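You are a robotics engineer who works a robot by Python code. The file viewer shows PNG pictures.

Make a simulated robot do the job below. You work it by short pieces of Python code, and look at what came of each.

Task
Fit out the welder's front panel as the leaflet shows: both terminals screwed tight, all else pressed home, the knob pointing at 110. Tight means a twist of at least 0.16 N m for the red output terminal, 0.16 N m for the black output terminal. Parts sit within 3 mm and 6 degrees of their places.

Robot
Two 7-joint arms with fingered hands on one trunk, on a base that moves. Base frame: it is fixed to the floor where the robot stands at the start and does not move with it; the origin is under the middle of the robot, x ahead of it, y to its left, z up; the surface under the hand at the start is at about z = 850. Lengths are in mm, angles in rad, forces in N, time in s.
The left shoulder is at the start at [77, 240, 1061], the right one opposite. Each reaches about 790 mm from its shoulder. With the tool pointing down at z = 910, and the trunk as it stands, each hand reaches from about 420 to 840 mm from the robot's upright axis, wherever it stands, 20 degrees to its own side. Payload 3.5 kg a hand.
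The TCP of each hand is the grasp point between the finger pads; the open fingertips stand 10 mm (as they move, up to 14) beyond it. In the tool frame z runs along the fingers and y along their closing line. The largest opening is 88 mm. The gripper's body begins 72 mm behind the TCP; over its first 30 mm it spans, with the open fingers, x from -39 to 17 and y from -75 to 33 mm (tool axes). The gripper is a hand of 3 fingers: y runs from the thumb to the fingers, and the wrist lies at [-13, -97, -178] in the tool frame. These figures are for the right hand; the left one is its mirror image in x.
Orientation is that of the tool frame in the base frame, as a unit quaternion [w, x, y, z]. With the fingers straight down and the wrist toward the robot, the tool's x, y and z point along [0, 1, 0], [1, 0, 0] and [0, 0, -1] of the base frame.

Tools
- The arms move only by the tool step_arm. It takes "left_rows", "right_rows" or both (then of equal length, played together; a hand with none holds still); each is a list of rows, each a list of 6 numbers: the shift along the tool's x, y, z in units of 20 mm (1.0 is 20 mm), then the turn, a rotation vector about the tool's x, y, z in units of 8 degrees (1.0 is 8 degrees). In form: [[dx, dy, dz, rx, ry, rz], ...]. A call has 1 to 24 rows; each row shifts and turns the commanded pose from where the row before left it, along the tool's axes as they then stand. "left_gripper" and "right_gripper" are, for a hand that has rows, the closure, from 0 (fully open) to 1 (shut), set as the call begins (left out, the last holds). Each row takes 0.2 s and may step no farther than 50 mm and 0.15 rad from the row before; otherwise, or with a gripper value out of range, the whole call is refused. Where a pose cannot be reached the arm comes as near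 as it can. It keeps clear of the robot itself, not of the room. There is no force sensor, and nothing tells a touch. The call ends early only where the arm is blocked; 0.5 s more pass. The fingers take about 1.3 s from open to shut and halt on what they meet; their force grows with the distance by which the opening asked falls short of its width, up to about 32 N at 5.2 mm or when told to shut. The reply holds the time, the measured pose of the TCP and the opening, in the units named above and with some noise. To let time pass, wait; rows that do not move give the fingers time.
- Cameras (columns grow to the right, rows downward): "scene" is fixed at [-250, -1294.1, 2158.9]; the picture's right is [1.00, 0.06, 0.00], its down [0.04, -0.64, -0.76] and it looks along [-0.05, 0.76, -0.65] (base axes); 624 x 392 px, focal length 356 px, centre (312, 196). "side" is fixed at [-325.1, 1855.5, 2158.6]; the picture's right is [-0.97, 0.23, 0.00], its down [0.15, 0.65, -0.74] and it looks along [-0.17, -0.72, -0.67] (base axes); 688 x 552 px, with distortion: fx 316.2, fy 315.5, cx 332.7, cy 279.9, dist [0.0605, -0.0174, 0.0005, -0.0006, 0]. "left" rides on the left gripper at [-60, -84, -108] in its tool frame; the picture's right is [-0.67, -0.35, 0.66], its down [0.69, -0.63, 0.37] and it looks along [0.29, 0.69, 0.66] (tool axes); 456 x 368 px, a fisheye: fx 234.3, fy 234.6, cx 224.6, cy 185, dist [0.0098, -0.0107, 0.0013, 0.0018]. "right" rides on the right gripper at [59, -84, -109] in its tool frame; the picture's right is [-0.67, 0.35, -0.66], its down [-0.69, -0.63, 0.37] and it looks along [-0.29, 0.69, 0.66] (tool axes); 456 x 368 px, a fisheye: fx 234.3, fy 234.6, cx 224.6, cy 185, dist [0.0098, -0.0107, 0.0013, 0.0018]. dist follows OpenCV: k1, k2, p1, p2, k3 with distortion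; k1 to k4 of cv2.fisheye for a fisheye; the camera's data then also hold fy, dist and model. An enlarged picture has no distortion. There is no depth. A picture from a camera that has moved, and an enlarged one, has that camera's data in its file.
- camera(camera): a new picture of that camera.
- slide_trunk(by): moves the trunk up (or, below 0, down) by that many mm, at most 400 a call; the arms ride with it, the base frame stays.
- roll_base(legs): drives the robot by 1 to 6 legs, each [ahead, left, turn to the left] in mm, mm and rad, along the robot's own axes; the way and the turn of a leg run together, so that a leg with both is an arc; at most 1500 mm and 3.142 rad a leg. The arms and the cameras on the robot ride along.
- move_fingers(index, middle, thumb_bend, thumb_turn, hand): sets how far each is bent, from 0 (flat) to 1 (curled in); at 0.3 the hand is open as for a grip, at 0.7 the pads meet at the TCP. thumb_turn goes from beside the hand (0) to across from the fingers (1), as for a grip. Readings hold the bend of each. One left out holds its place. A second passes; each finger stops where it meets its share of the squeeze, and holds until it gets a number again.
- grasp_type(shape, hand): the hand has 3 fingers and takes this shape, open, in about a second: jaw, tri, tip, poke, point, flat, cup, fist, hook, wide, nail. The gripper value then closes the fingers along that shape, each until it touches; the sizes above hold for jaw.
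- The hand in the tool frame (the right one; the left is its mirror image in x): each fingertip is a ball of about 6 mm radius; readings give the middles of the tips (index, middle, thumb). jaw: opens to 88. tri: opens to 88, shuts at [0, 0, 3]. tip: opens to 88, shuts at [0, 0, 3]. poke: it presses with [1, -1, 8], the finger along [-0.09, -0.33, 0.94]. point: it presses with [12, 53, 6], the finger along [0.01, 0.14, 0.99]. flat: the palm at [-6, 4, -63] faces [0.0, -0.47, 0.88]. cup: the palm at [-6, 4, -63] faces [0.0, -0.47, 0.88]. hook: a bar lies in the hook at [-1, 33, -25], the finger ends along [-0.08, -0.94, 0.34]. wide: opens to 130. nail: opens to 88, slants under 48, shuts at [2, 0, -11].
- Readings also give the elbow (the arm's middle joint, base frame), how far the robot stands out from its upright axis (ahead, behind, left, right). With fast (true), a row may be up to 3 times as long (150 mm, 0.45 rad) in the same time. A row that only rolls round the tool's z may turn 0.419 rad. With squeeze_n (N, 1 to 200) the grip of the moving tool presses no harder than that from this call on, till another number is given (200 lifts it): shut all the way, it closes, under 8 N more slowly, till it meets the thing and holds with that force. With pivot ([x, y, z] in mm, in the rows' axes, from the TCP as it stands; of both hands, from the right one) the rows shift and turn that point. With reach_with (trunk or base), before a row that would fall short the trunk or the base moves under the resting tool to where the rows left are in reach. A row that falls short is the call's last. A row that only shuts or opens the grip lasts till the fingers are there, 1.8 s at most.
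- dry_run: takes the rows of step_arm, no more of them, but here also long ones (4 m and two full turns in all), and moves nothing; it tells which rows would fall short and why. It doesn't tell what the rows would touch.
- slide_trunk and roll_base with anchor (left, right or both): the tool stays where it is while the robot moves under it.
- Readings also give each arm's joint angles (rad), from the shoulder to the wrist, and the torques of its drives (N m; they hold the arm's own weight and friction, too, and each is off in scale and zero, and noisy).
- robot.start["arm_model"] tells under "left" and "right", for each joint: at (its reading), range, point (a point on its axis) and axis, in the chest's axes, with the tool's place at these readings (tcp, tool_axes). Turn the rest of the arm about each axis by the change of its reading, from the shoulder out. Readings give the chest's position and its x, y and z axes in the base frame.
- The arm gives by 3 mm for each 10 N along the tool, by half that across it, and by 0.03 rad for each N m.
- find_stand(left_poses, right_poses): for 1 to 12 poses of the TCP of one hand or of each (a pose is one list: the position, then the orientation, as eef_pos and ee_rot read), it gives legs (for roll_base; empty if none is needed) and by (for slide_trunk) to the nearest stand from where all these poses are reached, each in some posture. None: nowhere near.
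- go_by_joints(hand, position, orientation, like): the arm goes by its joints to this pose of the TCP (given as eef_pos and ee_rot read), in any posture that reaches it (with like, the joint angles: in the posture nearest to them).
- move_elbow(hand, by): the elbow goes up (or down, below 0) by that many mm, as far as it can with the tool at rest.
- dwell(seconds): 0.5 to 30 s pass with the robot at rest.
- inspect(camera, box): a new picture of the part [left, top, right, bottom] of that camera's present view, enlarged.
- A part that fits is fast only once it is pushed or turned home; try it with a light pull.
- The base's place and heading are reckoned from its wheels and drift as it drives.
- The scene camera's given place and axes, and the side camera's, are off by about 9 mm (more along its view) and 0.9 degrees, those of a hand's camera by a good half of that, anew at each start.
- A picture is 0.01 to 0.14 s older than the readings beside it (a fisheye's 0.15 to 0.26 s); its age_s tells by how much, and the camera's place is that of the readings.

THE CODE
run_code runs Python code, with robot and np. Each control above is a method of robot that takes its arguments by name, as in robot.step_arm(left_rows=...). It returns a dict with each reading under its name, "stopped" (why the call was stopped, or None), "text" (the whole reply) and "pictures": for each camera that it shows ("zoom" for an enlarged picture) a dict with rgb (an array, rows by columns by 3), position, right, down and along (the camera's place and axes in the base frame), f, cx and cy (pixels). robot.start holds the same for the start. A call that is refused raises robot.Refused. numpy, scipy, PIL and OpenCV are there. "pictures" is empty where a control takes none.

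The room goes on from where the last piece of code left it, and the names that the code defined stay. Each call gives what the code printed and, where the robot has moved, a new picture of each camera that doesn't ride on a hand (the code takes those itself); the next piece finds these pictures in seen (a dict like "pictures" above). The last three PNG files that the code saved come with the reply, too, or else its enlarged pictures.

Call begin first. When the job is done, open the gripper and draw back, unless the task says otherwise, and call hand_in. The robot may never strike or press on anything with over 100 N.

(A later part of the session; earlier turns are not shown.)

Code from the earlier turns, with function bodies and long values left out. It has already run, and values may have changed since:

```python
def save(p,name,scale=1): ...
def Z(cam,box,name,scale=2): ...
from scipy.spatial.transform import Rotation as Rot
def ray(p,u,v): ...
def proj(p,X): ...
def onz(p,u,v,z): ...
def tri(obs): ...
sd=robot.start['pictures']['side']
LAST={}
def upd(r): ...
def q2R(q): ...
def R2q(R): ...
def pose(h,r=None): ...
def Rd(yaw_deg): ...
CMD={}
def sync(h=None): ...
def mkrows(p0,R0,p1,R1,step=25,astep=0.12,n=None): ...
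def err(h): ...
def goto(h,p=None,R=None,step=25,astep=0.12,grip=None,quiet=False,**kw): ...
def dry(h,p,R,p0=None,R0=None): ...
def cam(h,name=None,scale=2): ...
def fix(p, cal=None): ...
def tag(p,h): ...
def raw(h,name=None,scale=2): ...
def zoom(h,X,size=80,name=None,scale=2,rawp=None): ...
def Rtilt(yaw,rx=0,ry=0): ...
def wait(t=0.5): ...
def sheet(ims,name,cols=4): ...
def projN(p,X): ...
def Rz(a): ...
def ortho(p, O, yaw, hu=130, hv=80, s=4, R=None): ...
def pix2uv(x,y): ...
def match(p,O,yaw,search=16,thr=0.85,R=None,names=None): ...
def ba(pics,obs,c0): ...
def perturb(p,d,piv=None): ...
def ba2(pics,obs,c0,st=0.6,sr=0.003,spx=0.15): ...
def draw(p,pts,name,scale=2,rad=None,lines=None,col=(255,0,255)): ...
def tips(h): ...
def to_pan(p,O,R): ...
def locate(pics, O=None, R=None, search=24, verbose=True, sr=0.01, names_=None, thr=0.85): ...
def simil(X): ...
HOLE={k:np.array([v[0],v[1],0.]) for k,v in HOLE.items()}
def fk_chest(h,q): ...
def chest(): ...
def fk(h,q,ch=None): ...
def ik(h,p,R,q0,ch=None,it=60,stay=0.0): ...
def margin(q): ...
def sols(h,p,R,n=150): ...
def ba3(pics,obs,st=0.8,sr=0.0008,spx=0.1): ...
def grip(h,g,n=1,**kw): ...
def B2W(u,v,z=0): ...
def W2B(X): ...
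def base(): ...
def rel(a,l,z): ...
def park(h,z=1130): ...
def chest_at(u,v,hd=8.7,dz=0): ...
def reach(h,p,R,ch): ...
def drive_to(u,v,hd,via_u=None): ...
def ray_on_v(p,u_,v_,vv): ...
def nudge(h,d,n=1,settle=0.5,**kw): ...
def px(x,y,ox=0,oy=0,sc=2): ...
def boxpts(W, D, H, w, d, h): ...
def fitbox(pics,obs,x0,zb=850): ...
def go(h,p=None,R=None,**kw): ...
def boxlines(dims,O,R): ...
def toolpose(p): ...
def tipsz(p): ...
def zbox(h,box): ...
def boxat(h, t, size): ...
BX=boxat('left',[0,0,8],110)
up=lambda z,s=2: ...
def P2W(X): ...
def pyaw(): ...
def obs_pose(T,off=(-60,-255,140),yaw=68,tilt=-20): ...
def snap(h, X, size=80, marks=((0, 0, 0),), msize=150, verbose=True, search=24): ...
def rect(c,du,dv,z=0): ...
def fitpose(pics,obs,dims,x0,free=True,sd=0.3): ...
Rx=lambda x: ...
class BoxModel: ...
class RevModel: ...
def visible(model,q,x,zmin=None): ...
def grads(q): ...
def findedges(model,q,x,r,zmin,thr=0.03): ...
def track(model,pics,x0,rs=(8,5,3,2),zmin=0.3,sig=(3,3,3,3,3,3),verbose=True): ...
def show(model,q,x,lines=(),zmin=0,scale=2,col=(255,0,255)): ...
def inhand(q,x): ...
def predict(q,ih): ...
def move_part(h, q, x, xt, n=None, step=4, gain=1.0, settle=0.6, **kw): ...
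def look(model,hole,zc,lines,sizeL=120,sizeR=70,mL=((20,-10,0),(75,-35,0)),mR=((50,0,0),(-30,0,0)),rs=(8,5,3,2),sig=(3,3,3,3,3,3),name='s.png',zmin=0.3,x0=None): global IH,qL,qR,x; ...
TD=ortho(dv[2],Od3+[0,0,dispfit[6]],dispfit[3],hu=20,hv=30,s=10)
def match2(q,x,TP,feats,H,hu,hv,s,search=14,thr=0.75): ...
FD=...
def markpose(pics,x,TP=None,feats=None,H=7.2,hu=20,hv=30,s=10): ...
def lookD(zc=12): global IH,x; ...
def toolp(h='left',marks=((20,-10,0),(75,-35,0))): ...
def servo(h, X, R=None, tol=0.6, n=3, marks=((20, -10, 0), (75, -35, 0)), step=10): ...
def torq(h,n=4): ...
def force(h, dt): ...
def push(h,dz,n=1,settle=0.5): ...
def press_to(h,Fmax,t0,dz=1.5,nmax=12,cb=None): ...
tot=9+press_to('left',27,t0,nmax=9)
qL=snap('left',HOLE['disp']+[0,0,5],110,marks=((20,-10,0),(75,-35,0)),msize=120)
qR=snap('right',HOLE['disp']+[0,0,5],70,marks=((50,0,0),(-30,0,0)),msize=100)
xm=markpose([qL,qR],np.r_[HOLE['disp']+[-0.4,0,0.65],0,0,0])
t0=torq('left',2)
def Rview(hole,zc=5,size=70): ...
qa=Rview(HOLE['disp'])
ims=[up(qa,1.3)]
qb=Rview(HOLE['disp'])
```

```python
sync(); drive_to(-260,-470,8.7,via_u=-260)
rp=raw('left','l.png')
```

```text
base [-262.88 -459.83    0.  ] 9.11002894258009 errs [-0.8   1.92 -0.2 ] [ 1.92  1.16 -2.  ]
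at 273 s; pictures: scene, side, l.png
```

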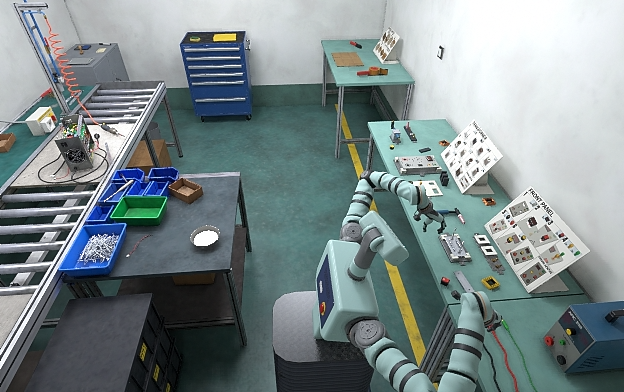

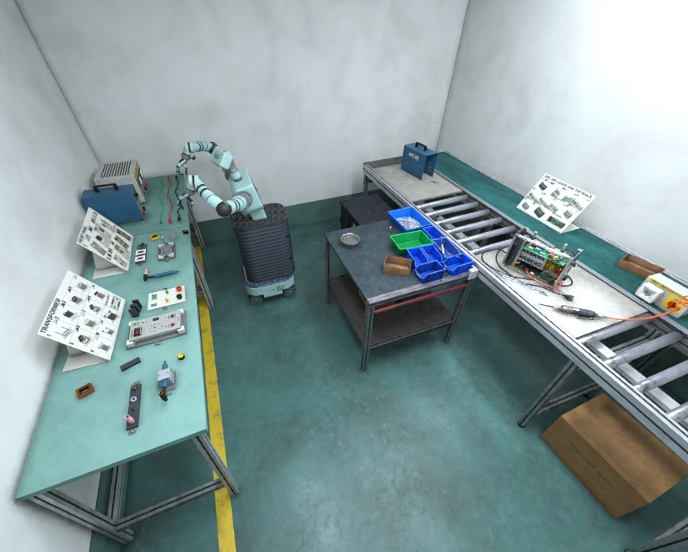

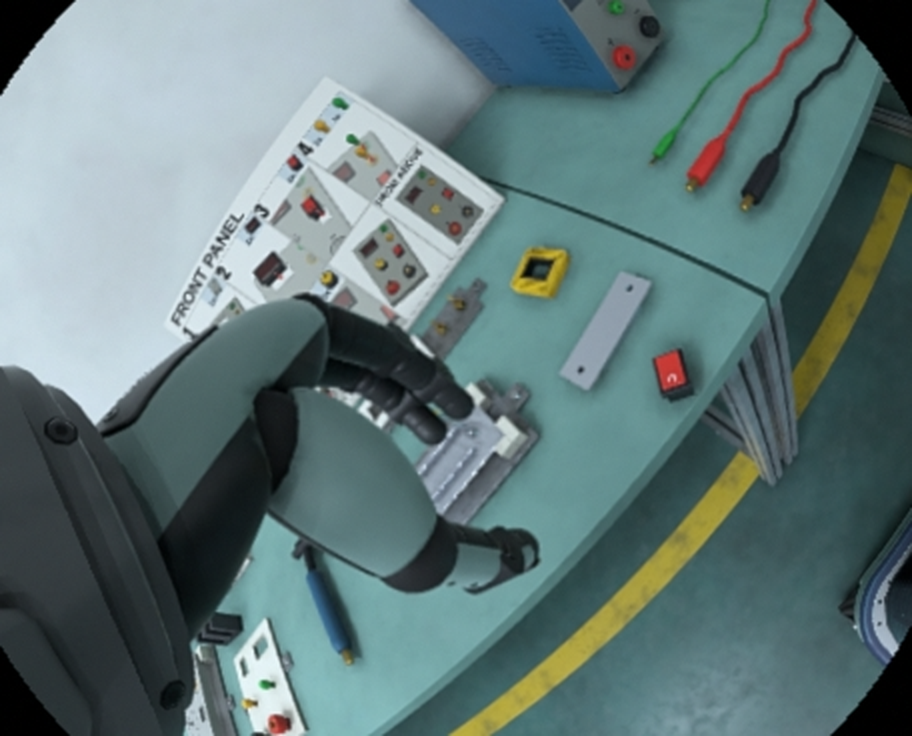

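```python
SW=onz(rp,672/2,372/2,877); print(SW,W2B(SW))
sv=[]
for yaw,t in [(15,[-10,15,110]),(-65,[-15,15,100]),(-28,[-10,15,70])]:
    R=Rd(yaw); p=SW-R@np.array(t,float); sync(); d=dry('left',p,R)['text']
    if not d.startswith('every'): print(d[:300]); continue
    go('left',p,R); wait(0.6); print(LAST['left_joint angles'],W2B(LAST['left_elbow']))
    sv.append(zoom('left',SW-[0,0,10],70))
sheet([up(v) for v in sv],'s.png',2)
```

```text
[ 309.72 -275.15  877.  ] [ 264.54 -318.84  877.  ]
left at [ 292.4 -270.3  986.4] err [-0.24 -0.92 -0.6 ] [ 0.16  0.02 -0.05] w 44.4
[1.799, 1.197, -1.183, 2.162, 1.803, -1.874, 2.08] [  64.01  -35.19 1147.6 ]
left at [ 316.4 -255.6  975.4] err [-0.58 -0.38 -1.6 ] [-0.34 -0.07  0.07] w 44.4
[1.405, 1.161, -0.771, 1.735, 2.283, -1.508, 0.024] [  56.23  -13.97 1072.4 ]
left at [ 300.9 -258.9  949.1] err [-0.27  0.38  2.1 ] [-0.22  0.14 -0.15] w 44.4
[1.412, 1.281, -0.904, 2.065, 1.752, -1.335, 0.887] [  34.47    6.46 1087.  ]
at 282 s; pictures: scene, side, s.png
```

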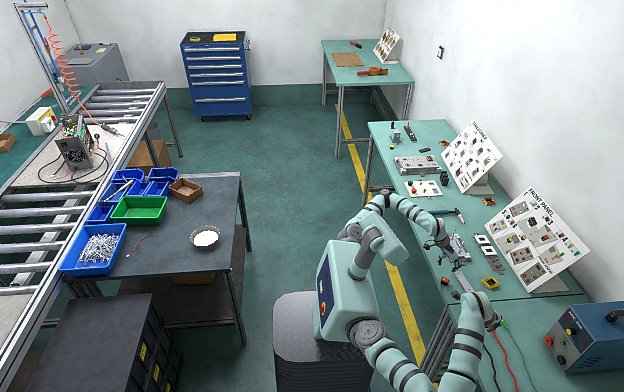

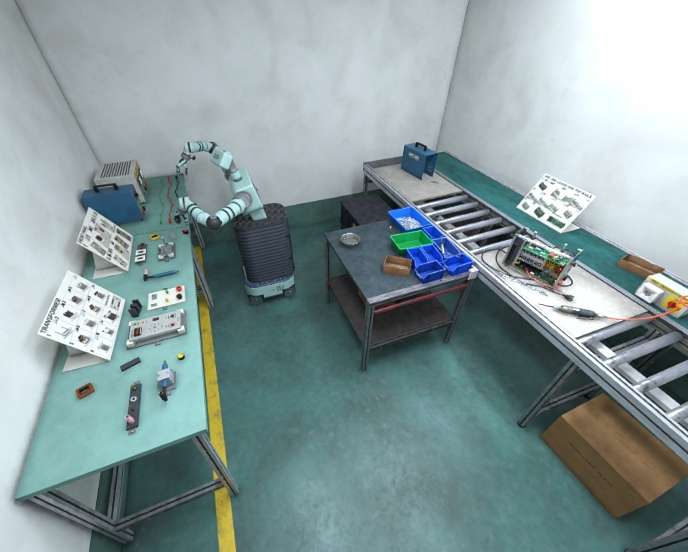

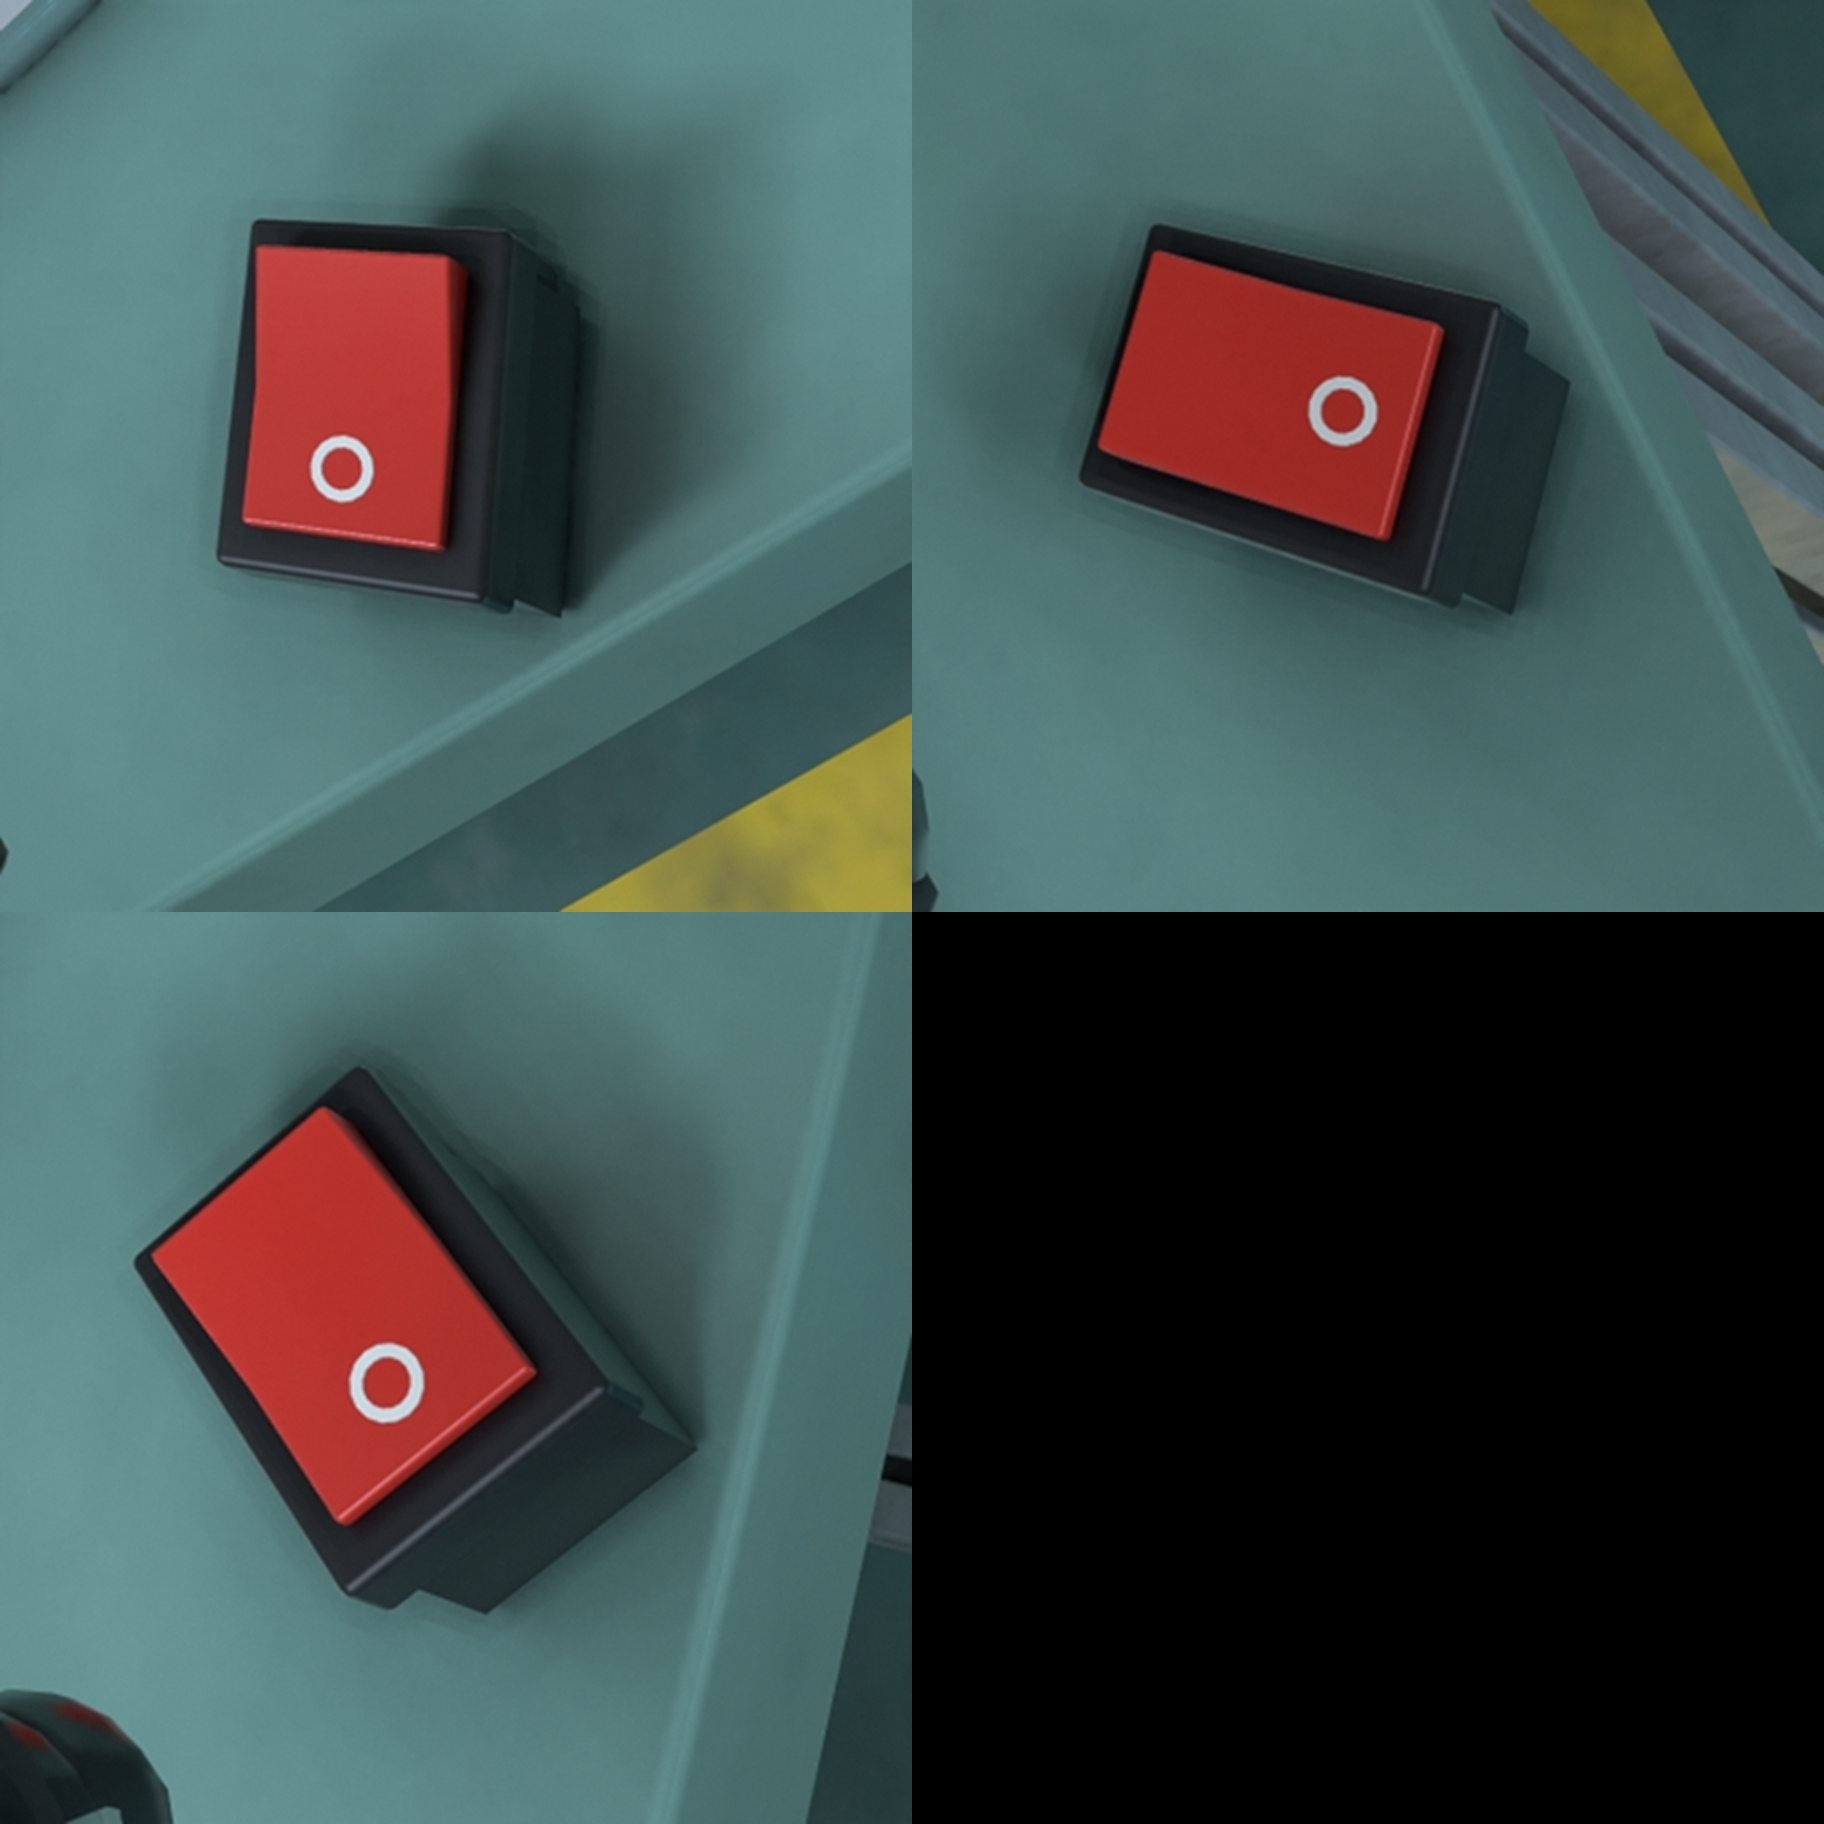

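```python
def mk(d,ox=0,oy=0): return {k:px(*v,ox,oy) for k,v in d.items()}
o1=mk(dict(fl=(252,218),fr=(513,231),nr=(485,602),nl=(215,561),bnr=(513,614),Bnr=(562,618),Bfr=(581,309)))
o2=mk(dict(fr=(1153,223),fl=(1077,483),nl=(1427,594),nr=(1501,303),bnl=(1459,609),bnr=(1530,324),Bnl=(1512,615),Bnr=(1571,381)),912)
o3=mk(dict(fl=(132,1262),fr=(361,1064),nr=(608,1384),nl=(346,1594),bnl=(390,1611),bnr=(646,1405),Bnl=(486,1614),Bnr=(698,1448)),0,912)
xs=fitbox(sv,[o1,o2,o3],np.r_[SW-[0,0,8],-28,26,34,7,22,30,17]); print(xs[:4],xs[4:10],xs[10:])
rk=[mk(dict(fl=(257,246),fr=(448,256),nr=(443,547),nl=(243,520),O=(342,468))),mk(dict(fr=(1155,250),fl=(1098,448),nl=(1385,540),nr=(1439,324),O=(1343,411)),912),mk(dict(fl=(150,1254),fr=(324,1105),nr=(530,1367),nl=(339,1523),O=(387,1382)),0,912)]
svp=[to_pan(v,xs[:3]+xs[10+3*i:13+3*i],Rz(xs[3])) for i,v in enumerate(sv)]
RK={}
for k in rk[0]:
    X,e=tri([(q,*o[k]) for q,o in zip(svp,rk)]); RK[k]=X; print(k,X,e)
```

```text
rms 0.6478786813008941 sig [0.53 0.41 0.82 0.08 0.12 0.15 0.16 0.14 0.19 0.22]
[ 310.55 -274.51  867.84  -27.9 ] [25.6  33.42  7.12 22.06 29.99 16.74] [-0.35  0.56  0.48 -0.08 -1.11 -0.32  0.43  0.55  0.38]
fl [12.9   9.46 12.34] [0.09 0.08 0.15]
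fr [12.77 -9.46 12.54] [0.08 0.08 0.06]
nr [-12.76  -9.45   8.9 ] [0.07 0.08 0.12]
nl [-12.84   9.58   8.86] [0.11 0.15 0.06]
O [-7.    0.03  9.71] [0.04 0.04 0.01]
at 282 s; pictures: none, as the robot has not moved
```

```python
DS=(25.7,33.5,7.2,22.0,30.0,16.8)
Os=xs[:3].copy(); ys=xs[3]; Rg=Rd(ys); G=Os+[0,0,3.9]-Rg@np.array([1.3,-0.7,3.0])
def tp(h):
    # best guess of the tool's place: mean of the reading and of the camera's reading
    p=raw(h); return 0.5*(toolpose(p)[0]+pose(h)[0]),pose(h)[1]
def go2(h,p,R,step=10,n=2,tol=0.9,**kw):
    for i in range(n):
        t,Rt=tp(h)
        if i and np.linalg.norm(t-p)<tol: break
        CMD[h]=(t,Rt); ok=goto(h,p,R,step=step,quiet=True,**kw); wait(0.5)
        if not ok: return False
    print(h,'off by',tp(h)[0]-p); return True
go2('left',G+[0,0,24],Rg,grip=0.42); wait(0.5)
z=zoom('left',Os,110); im0=draw(z,tipsz(z),None,rad=6,lines=boxlines(DS,Os,Rz(ys)))
go2('left',G,Rg,step=6)
z=zoom('left',Os,110); sheet([im0,draw(z,tipsz(z),None,rad=6,lines=boxlines(DS,Os,Rz(ys)))],'s.png',2)
```

```text
left off by [0.37 0.91 0.28]
left off by [ 0.85  0.07 -0.15]
at 287 s; pictures: scene, side, s.png
```

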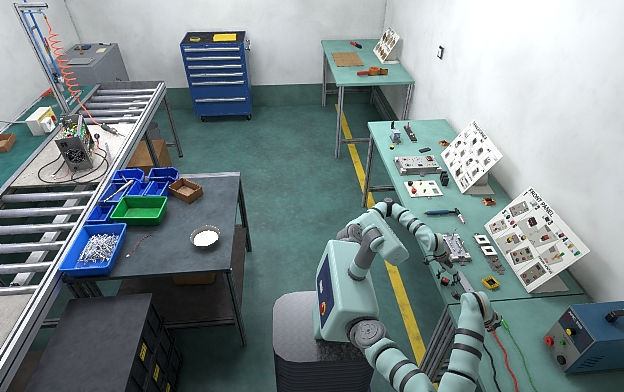

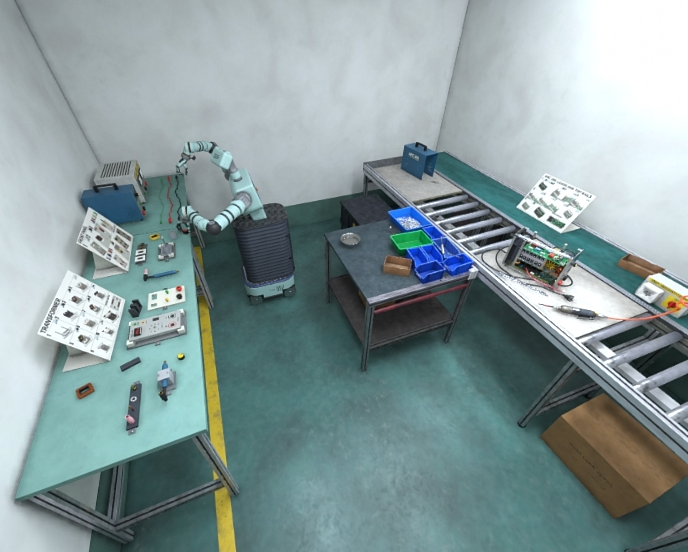

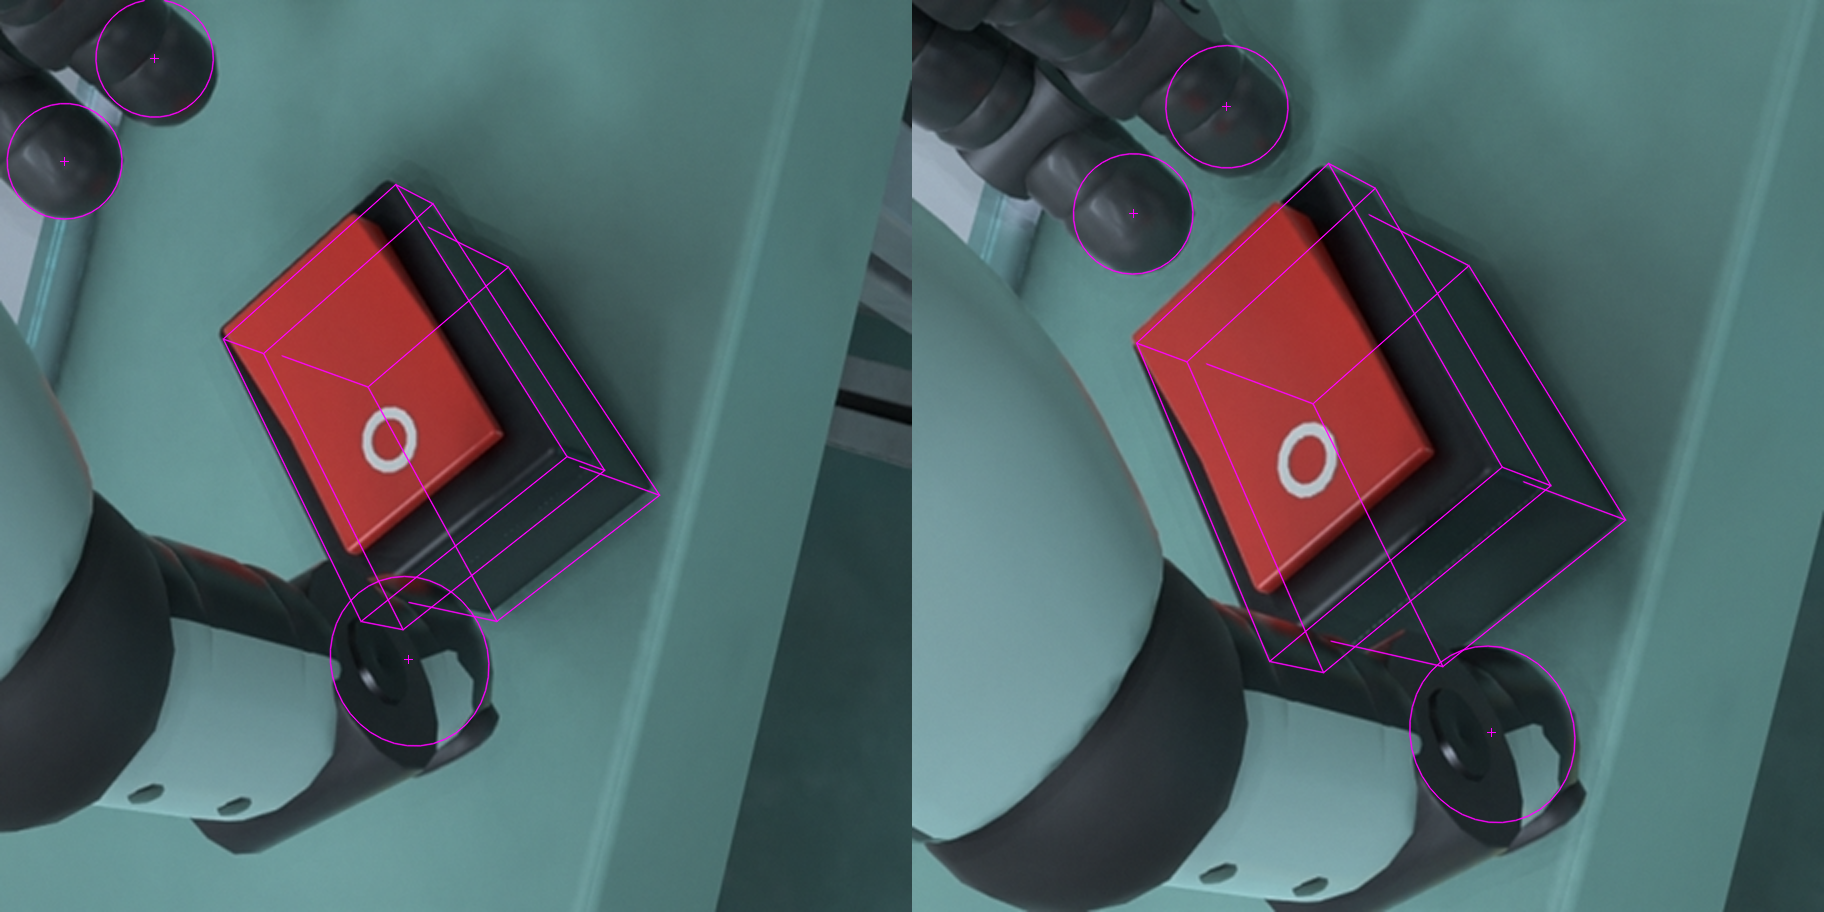

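```python
z0=zbox('left',BX)
grip('left',1.0,squeeze_n=15); wait(0.8); print(LAST['left_width'],LAST['left_fingertips'])
za=zbox('left',BX)
go('left',pose('left')[0]+[0,0,12],Rg,step=4); wait(0.5)
zb=zbox('left',BX); print(LAST['left_width'],LAST['left_fingertips'])
sheet([up(z0,1.4),up(za,1.4),up(zb,1.4)],'s.png',3)
```

```text
26.2 [[-4.9, 18.8, 3.1], [8.4, 19.6, 3.0], [0.6, -21.8, 2.9]]
left at [ 311.2 -275.8  884.6] err [-0.5  0.5 -1.1] [-0.2  -0.12 -0.09] w 26.2
26.3 [[-4.9, 18.8, 3.1], [8.4, 19.6, 3.0], [0.9, -22.1, 3.4]]
at 291 s; pictures: scene, side, s.png
```

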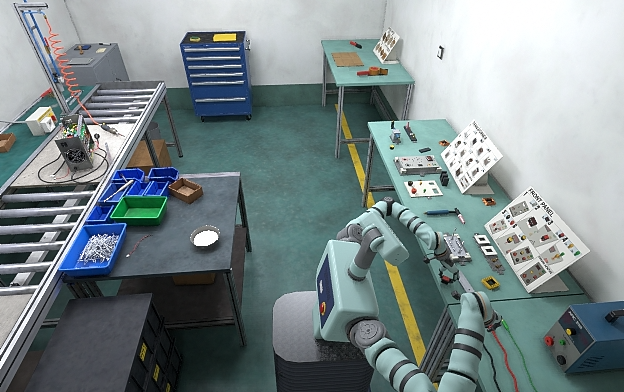

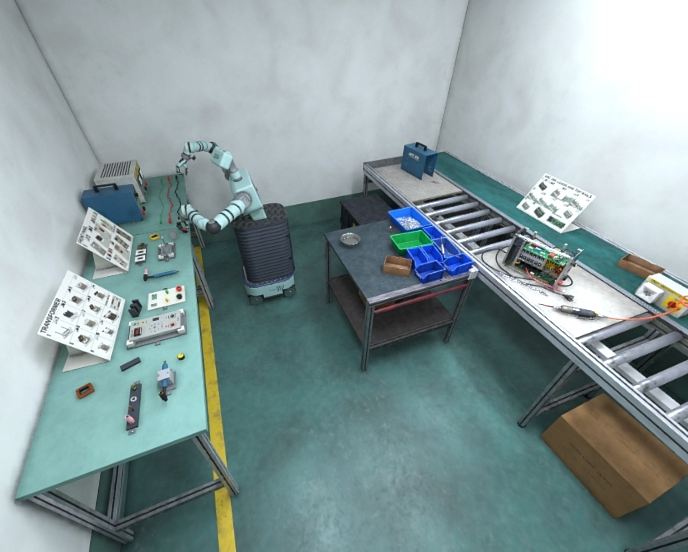

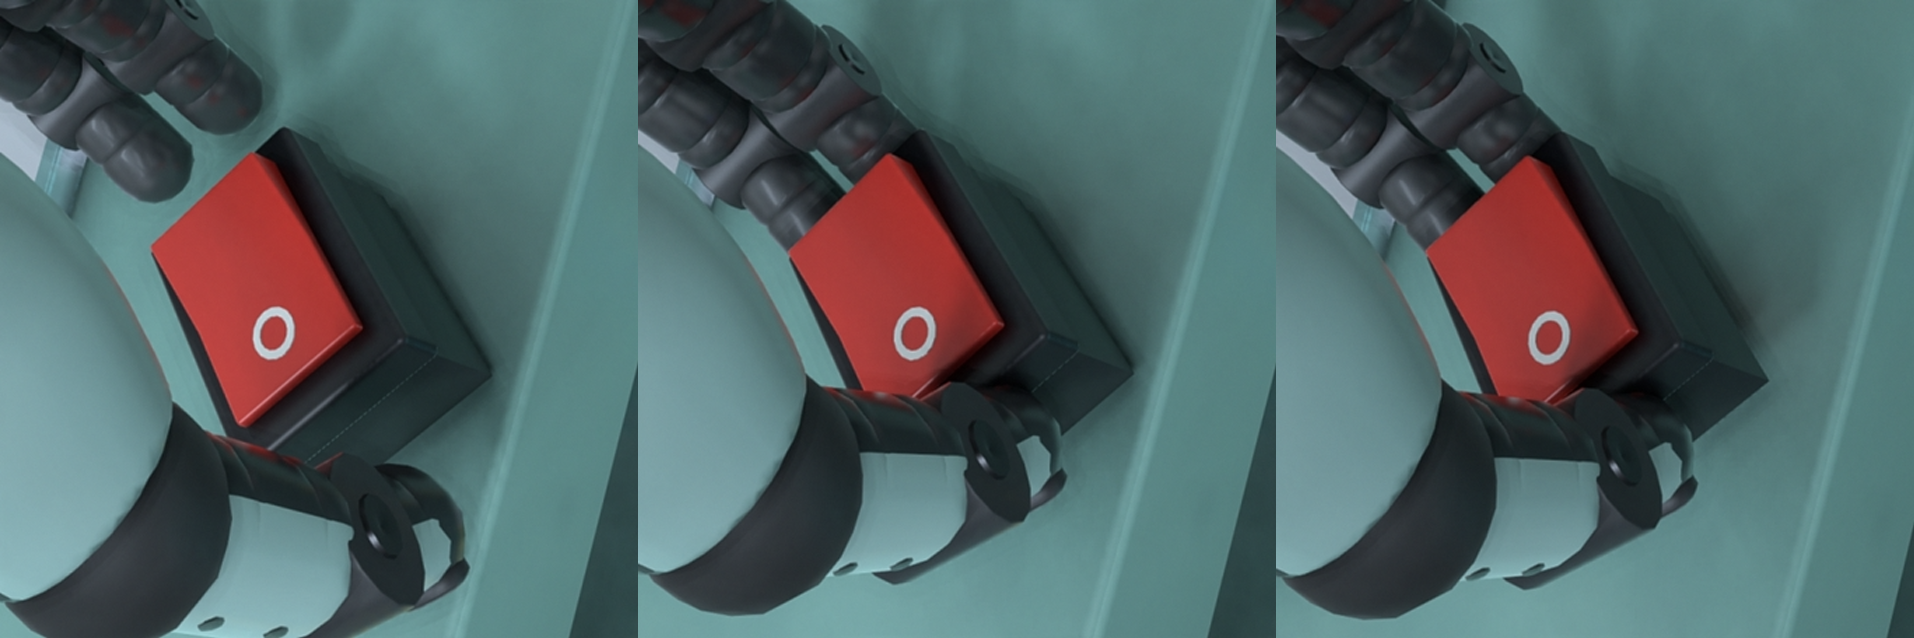

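```python
go('left',pose('left')[0]+[0,0,110],Rg,step=20)
go('left',rel(540,190,1060),Rd(base()[1]-5),step=25)
zc=zbox('left',BX)
sync(); drive_to(-200,370,8.7,via_u=-260)
zd=zbox('left',BX); print(LAST['left_width'],LAST['left_fingertips'])
T=P2W(HOLE['switch']+[0,0,15]); p,R=obs_pose(T); sync(); print(W2B(p),dry('right',p+[0,0,60],R)['text'], pose('left')[0])
rp=raw('right'); z=zoom('right',P2W([0,0,0]),170,rawp=rp); L=locate(z,search=120)
sheet([up(zc,1.4),up(zd,1.4),up(z,1.4)],'s.png',3)
```

```text
left at [ 308.8 -275.9  996.1] err [-2.5 -0.1  1.4] [ 0.02 -0.26 -0.09] w 26.3
left at [ 316.7 -222.  1058.1] err [ 3.89 -0.8  -1.9 ] [0.15 0.33 0.1 ] w 26.3
base [-200.15  371.25    0.  ] 9.625690958197831 errs [-2.33 -5.15 -0.3 ] [-2.63 -4.05  1.  ]
26.4 [[-4.9, 18.8, 3.1], [8.4, 19.6, 3.0], [-0.2, -22.5, 1.9]]
[456.75 367.54 976.75] every row is in reach
right fingertips at the last pose, as now bent (base frame): [[395.0, 450.0, 1039.0], [408.0, 447.0, 1039.0], [393.0, 421.0, 1029.0]] [ 248.2  608.4 1057.8]
marks 4 rms 0.13 O [312.7  642.19 890.74] rot [-0.07 -0.24 10.79]
at 300 s; pictures: scene, side, s.png
```

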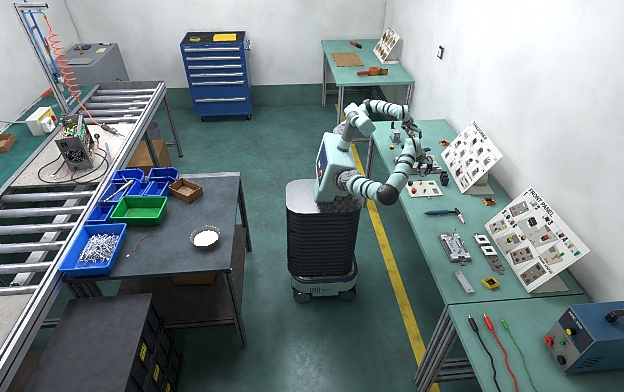

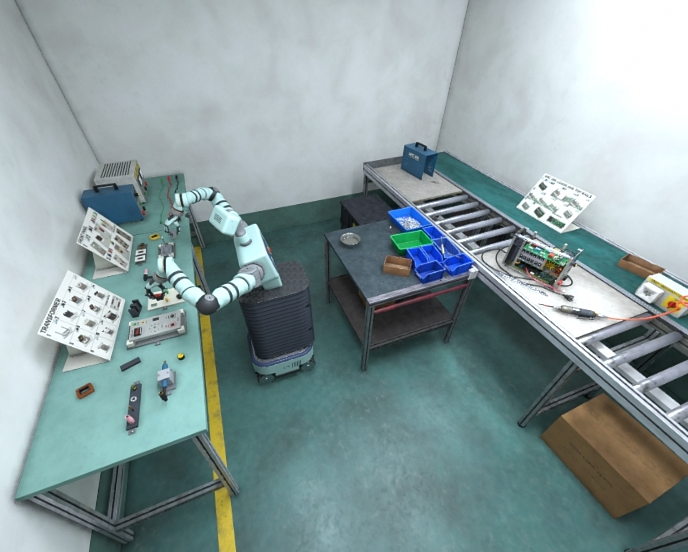

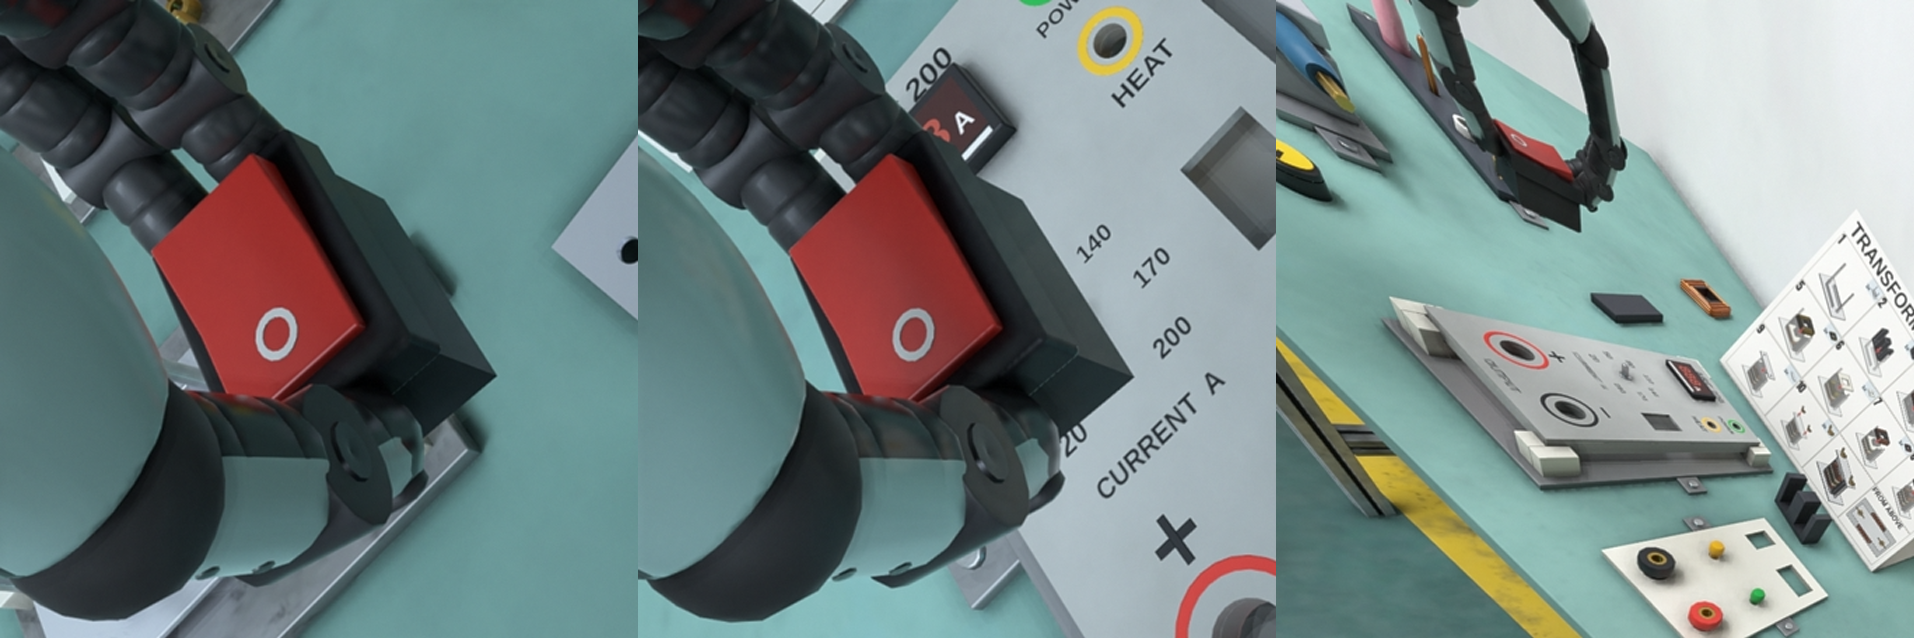

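```python
PAN=[L[0].copy(),Rz(10.8)]
z=zoom('left',P2W([0,-20,0]),150); L=locate(z,search=40); PAN=[L[0].copy(),L[1].copy()]
HS=HOLE['switch']
Rg=Rd(pyaw())
go('left',P2W(HS+[0,0,90]),Rg,step=25)
T=P2W(HS+[0,0,15]); p,R=obs_pose(T); go('right',p+[0,0,70],R,step=30); go('right',p+[0,0,15],R)
go('left',P2W(HS+[0,0,42]),Rg,step=12); wait(0.8)
mLS=((10,0,0),(60,-40,0),(-55,-25,0)); mRS=((50,0,0),(-45,0,0))
qL=snap('left',HS+[0,0,22],110,marks=mLS,msize=120); qR=snap('right',HS+[0,0,22],70,marks=mRS,msize=100)
print(qL['tool'][0]-HS)
sheet([up(qL),up(qR)],'s.png',2); sheet([w['rgb'] for w in qL['ws']+qR['ws']],'w.png',4)
```

```text
marks 14 rms 0.22 O [313.58 640.54 890.65] rot [-0.07 -0.08 10.76]
left at [323.  601.3 981.5] err [ 2.08 -0.04  0.8 ] [-0.09  0.07 -0.2 ] w 26.4
right at [ 388.   445.9 1049. ] err [-0.42  0.4   1.83] [ 0.13 -0.06  0.28] w 17.1
right at [387.6 444.8 990.9] err [-0.82 -0.7  -1.27] [ 0.23 -0.22 -0.21] w 17.1
left at [319.7 601.2 932.6] err [-1.29 -0.09 -0.1 ] [0.31 0.19 0.28] w 26.4
marks 7 rms 1.27 O [312.34 642.68 889.54] rot [ 0.06 -0.01 10.84]
marks 18 rms 1.8 O [312.25 641.92 890.72] rot [ 0.02  0.02 10.83]
[-0.91 -0.06 43.2 ]
at 308 s; pictures: scene, side, s.png, w.png
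```

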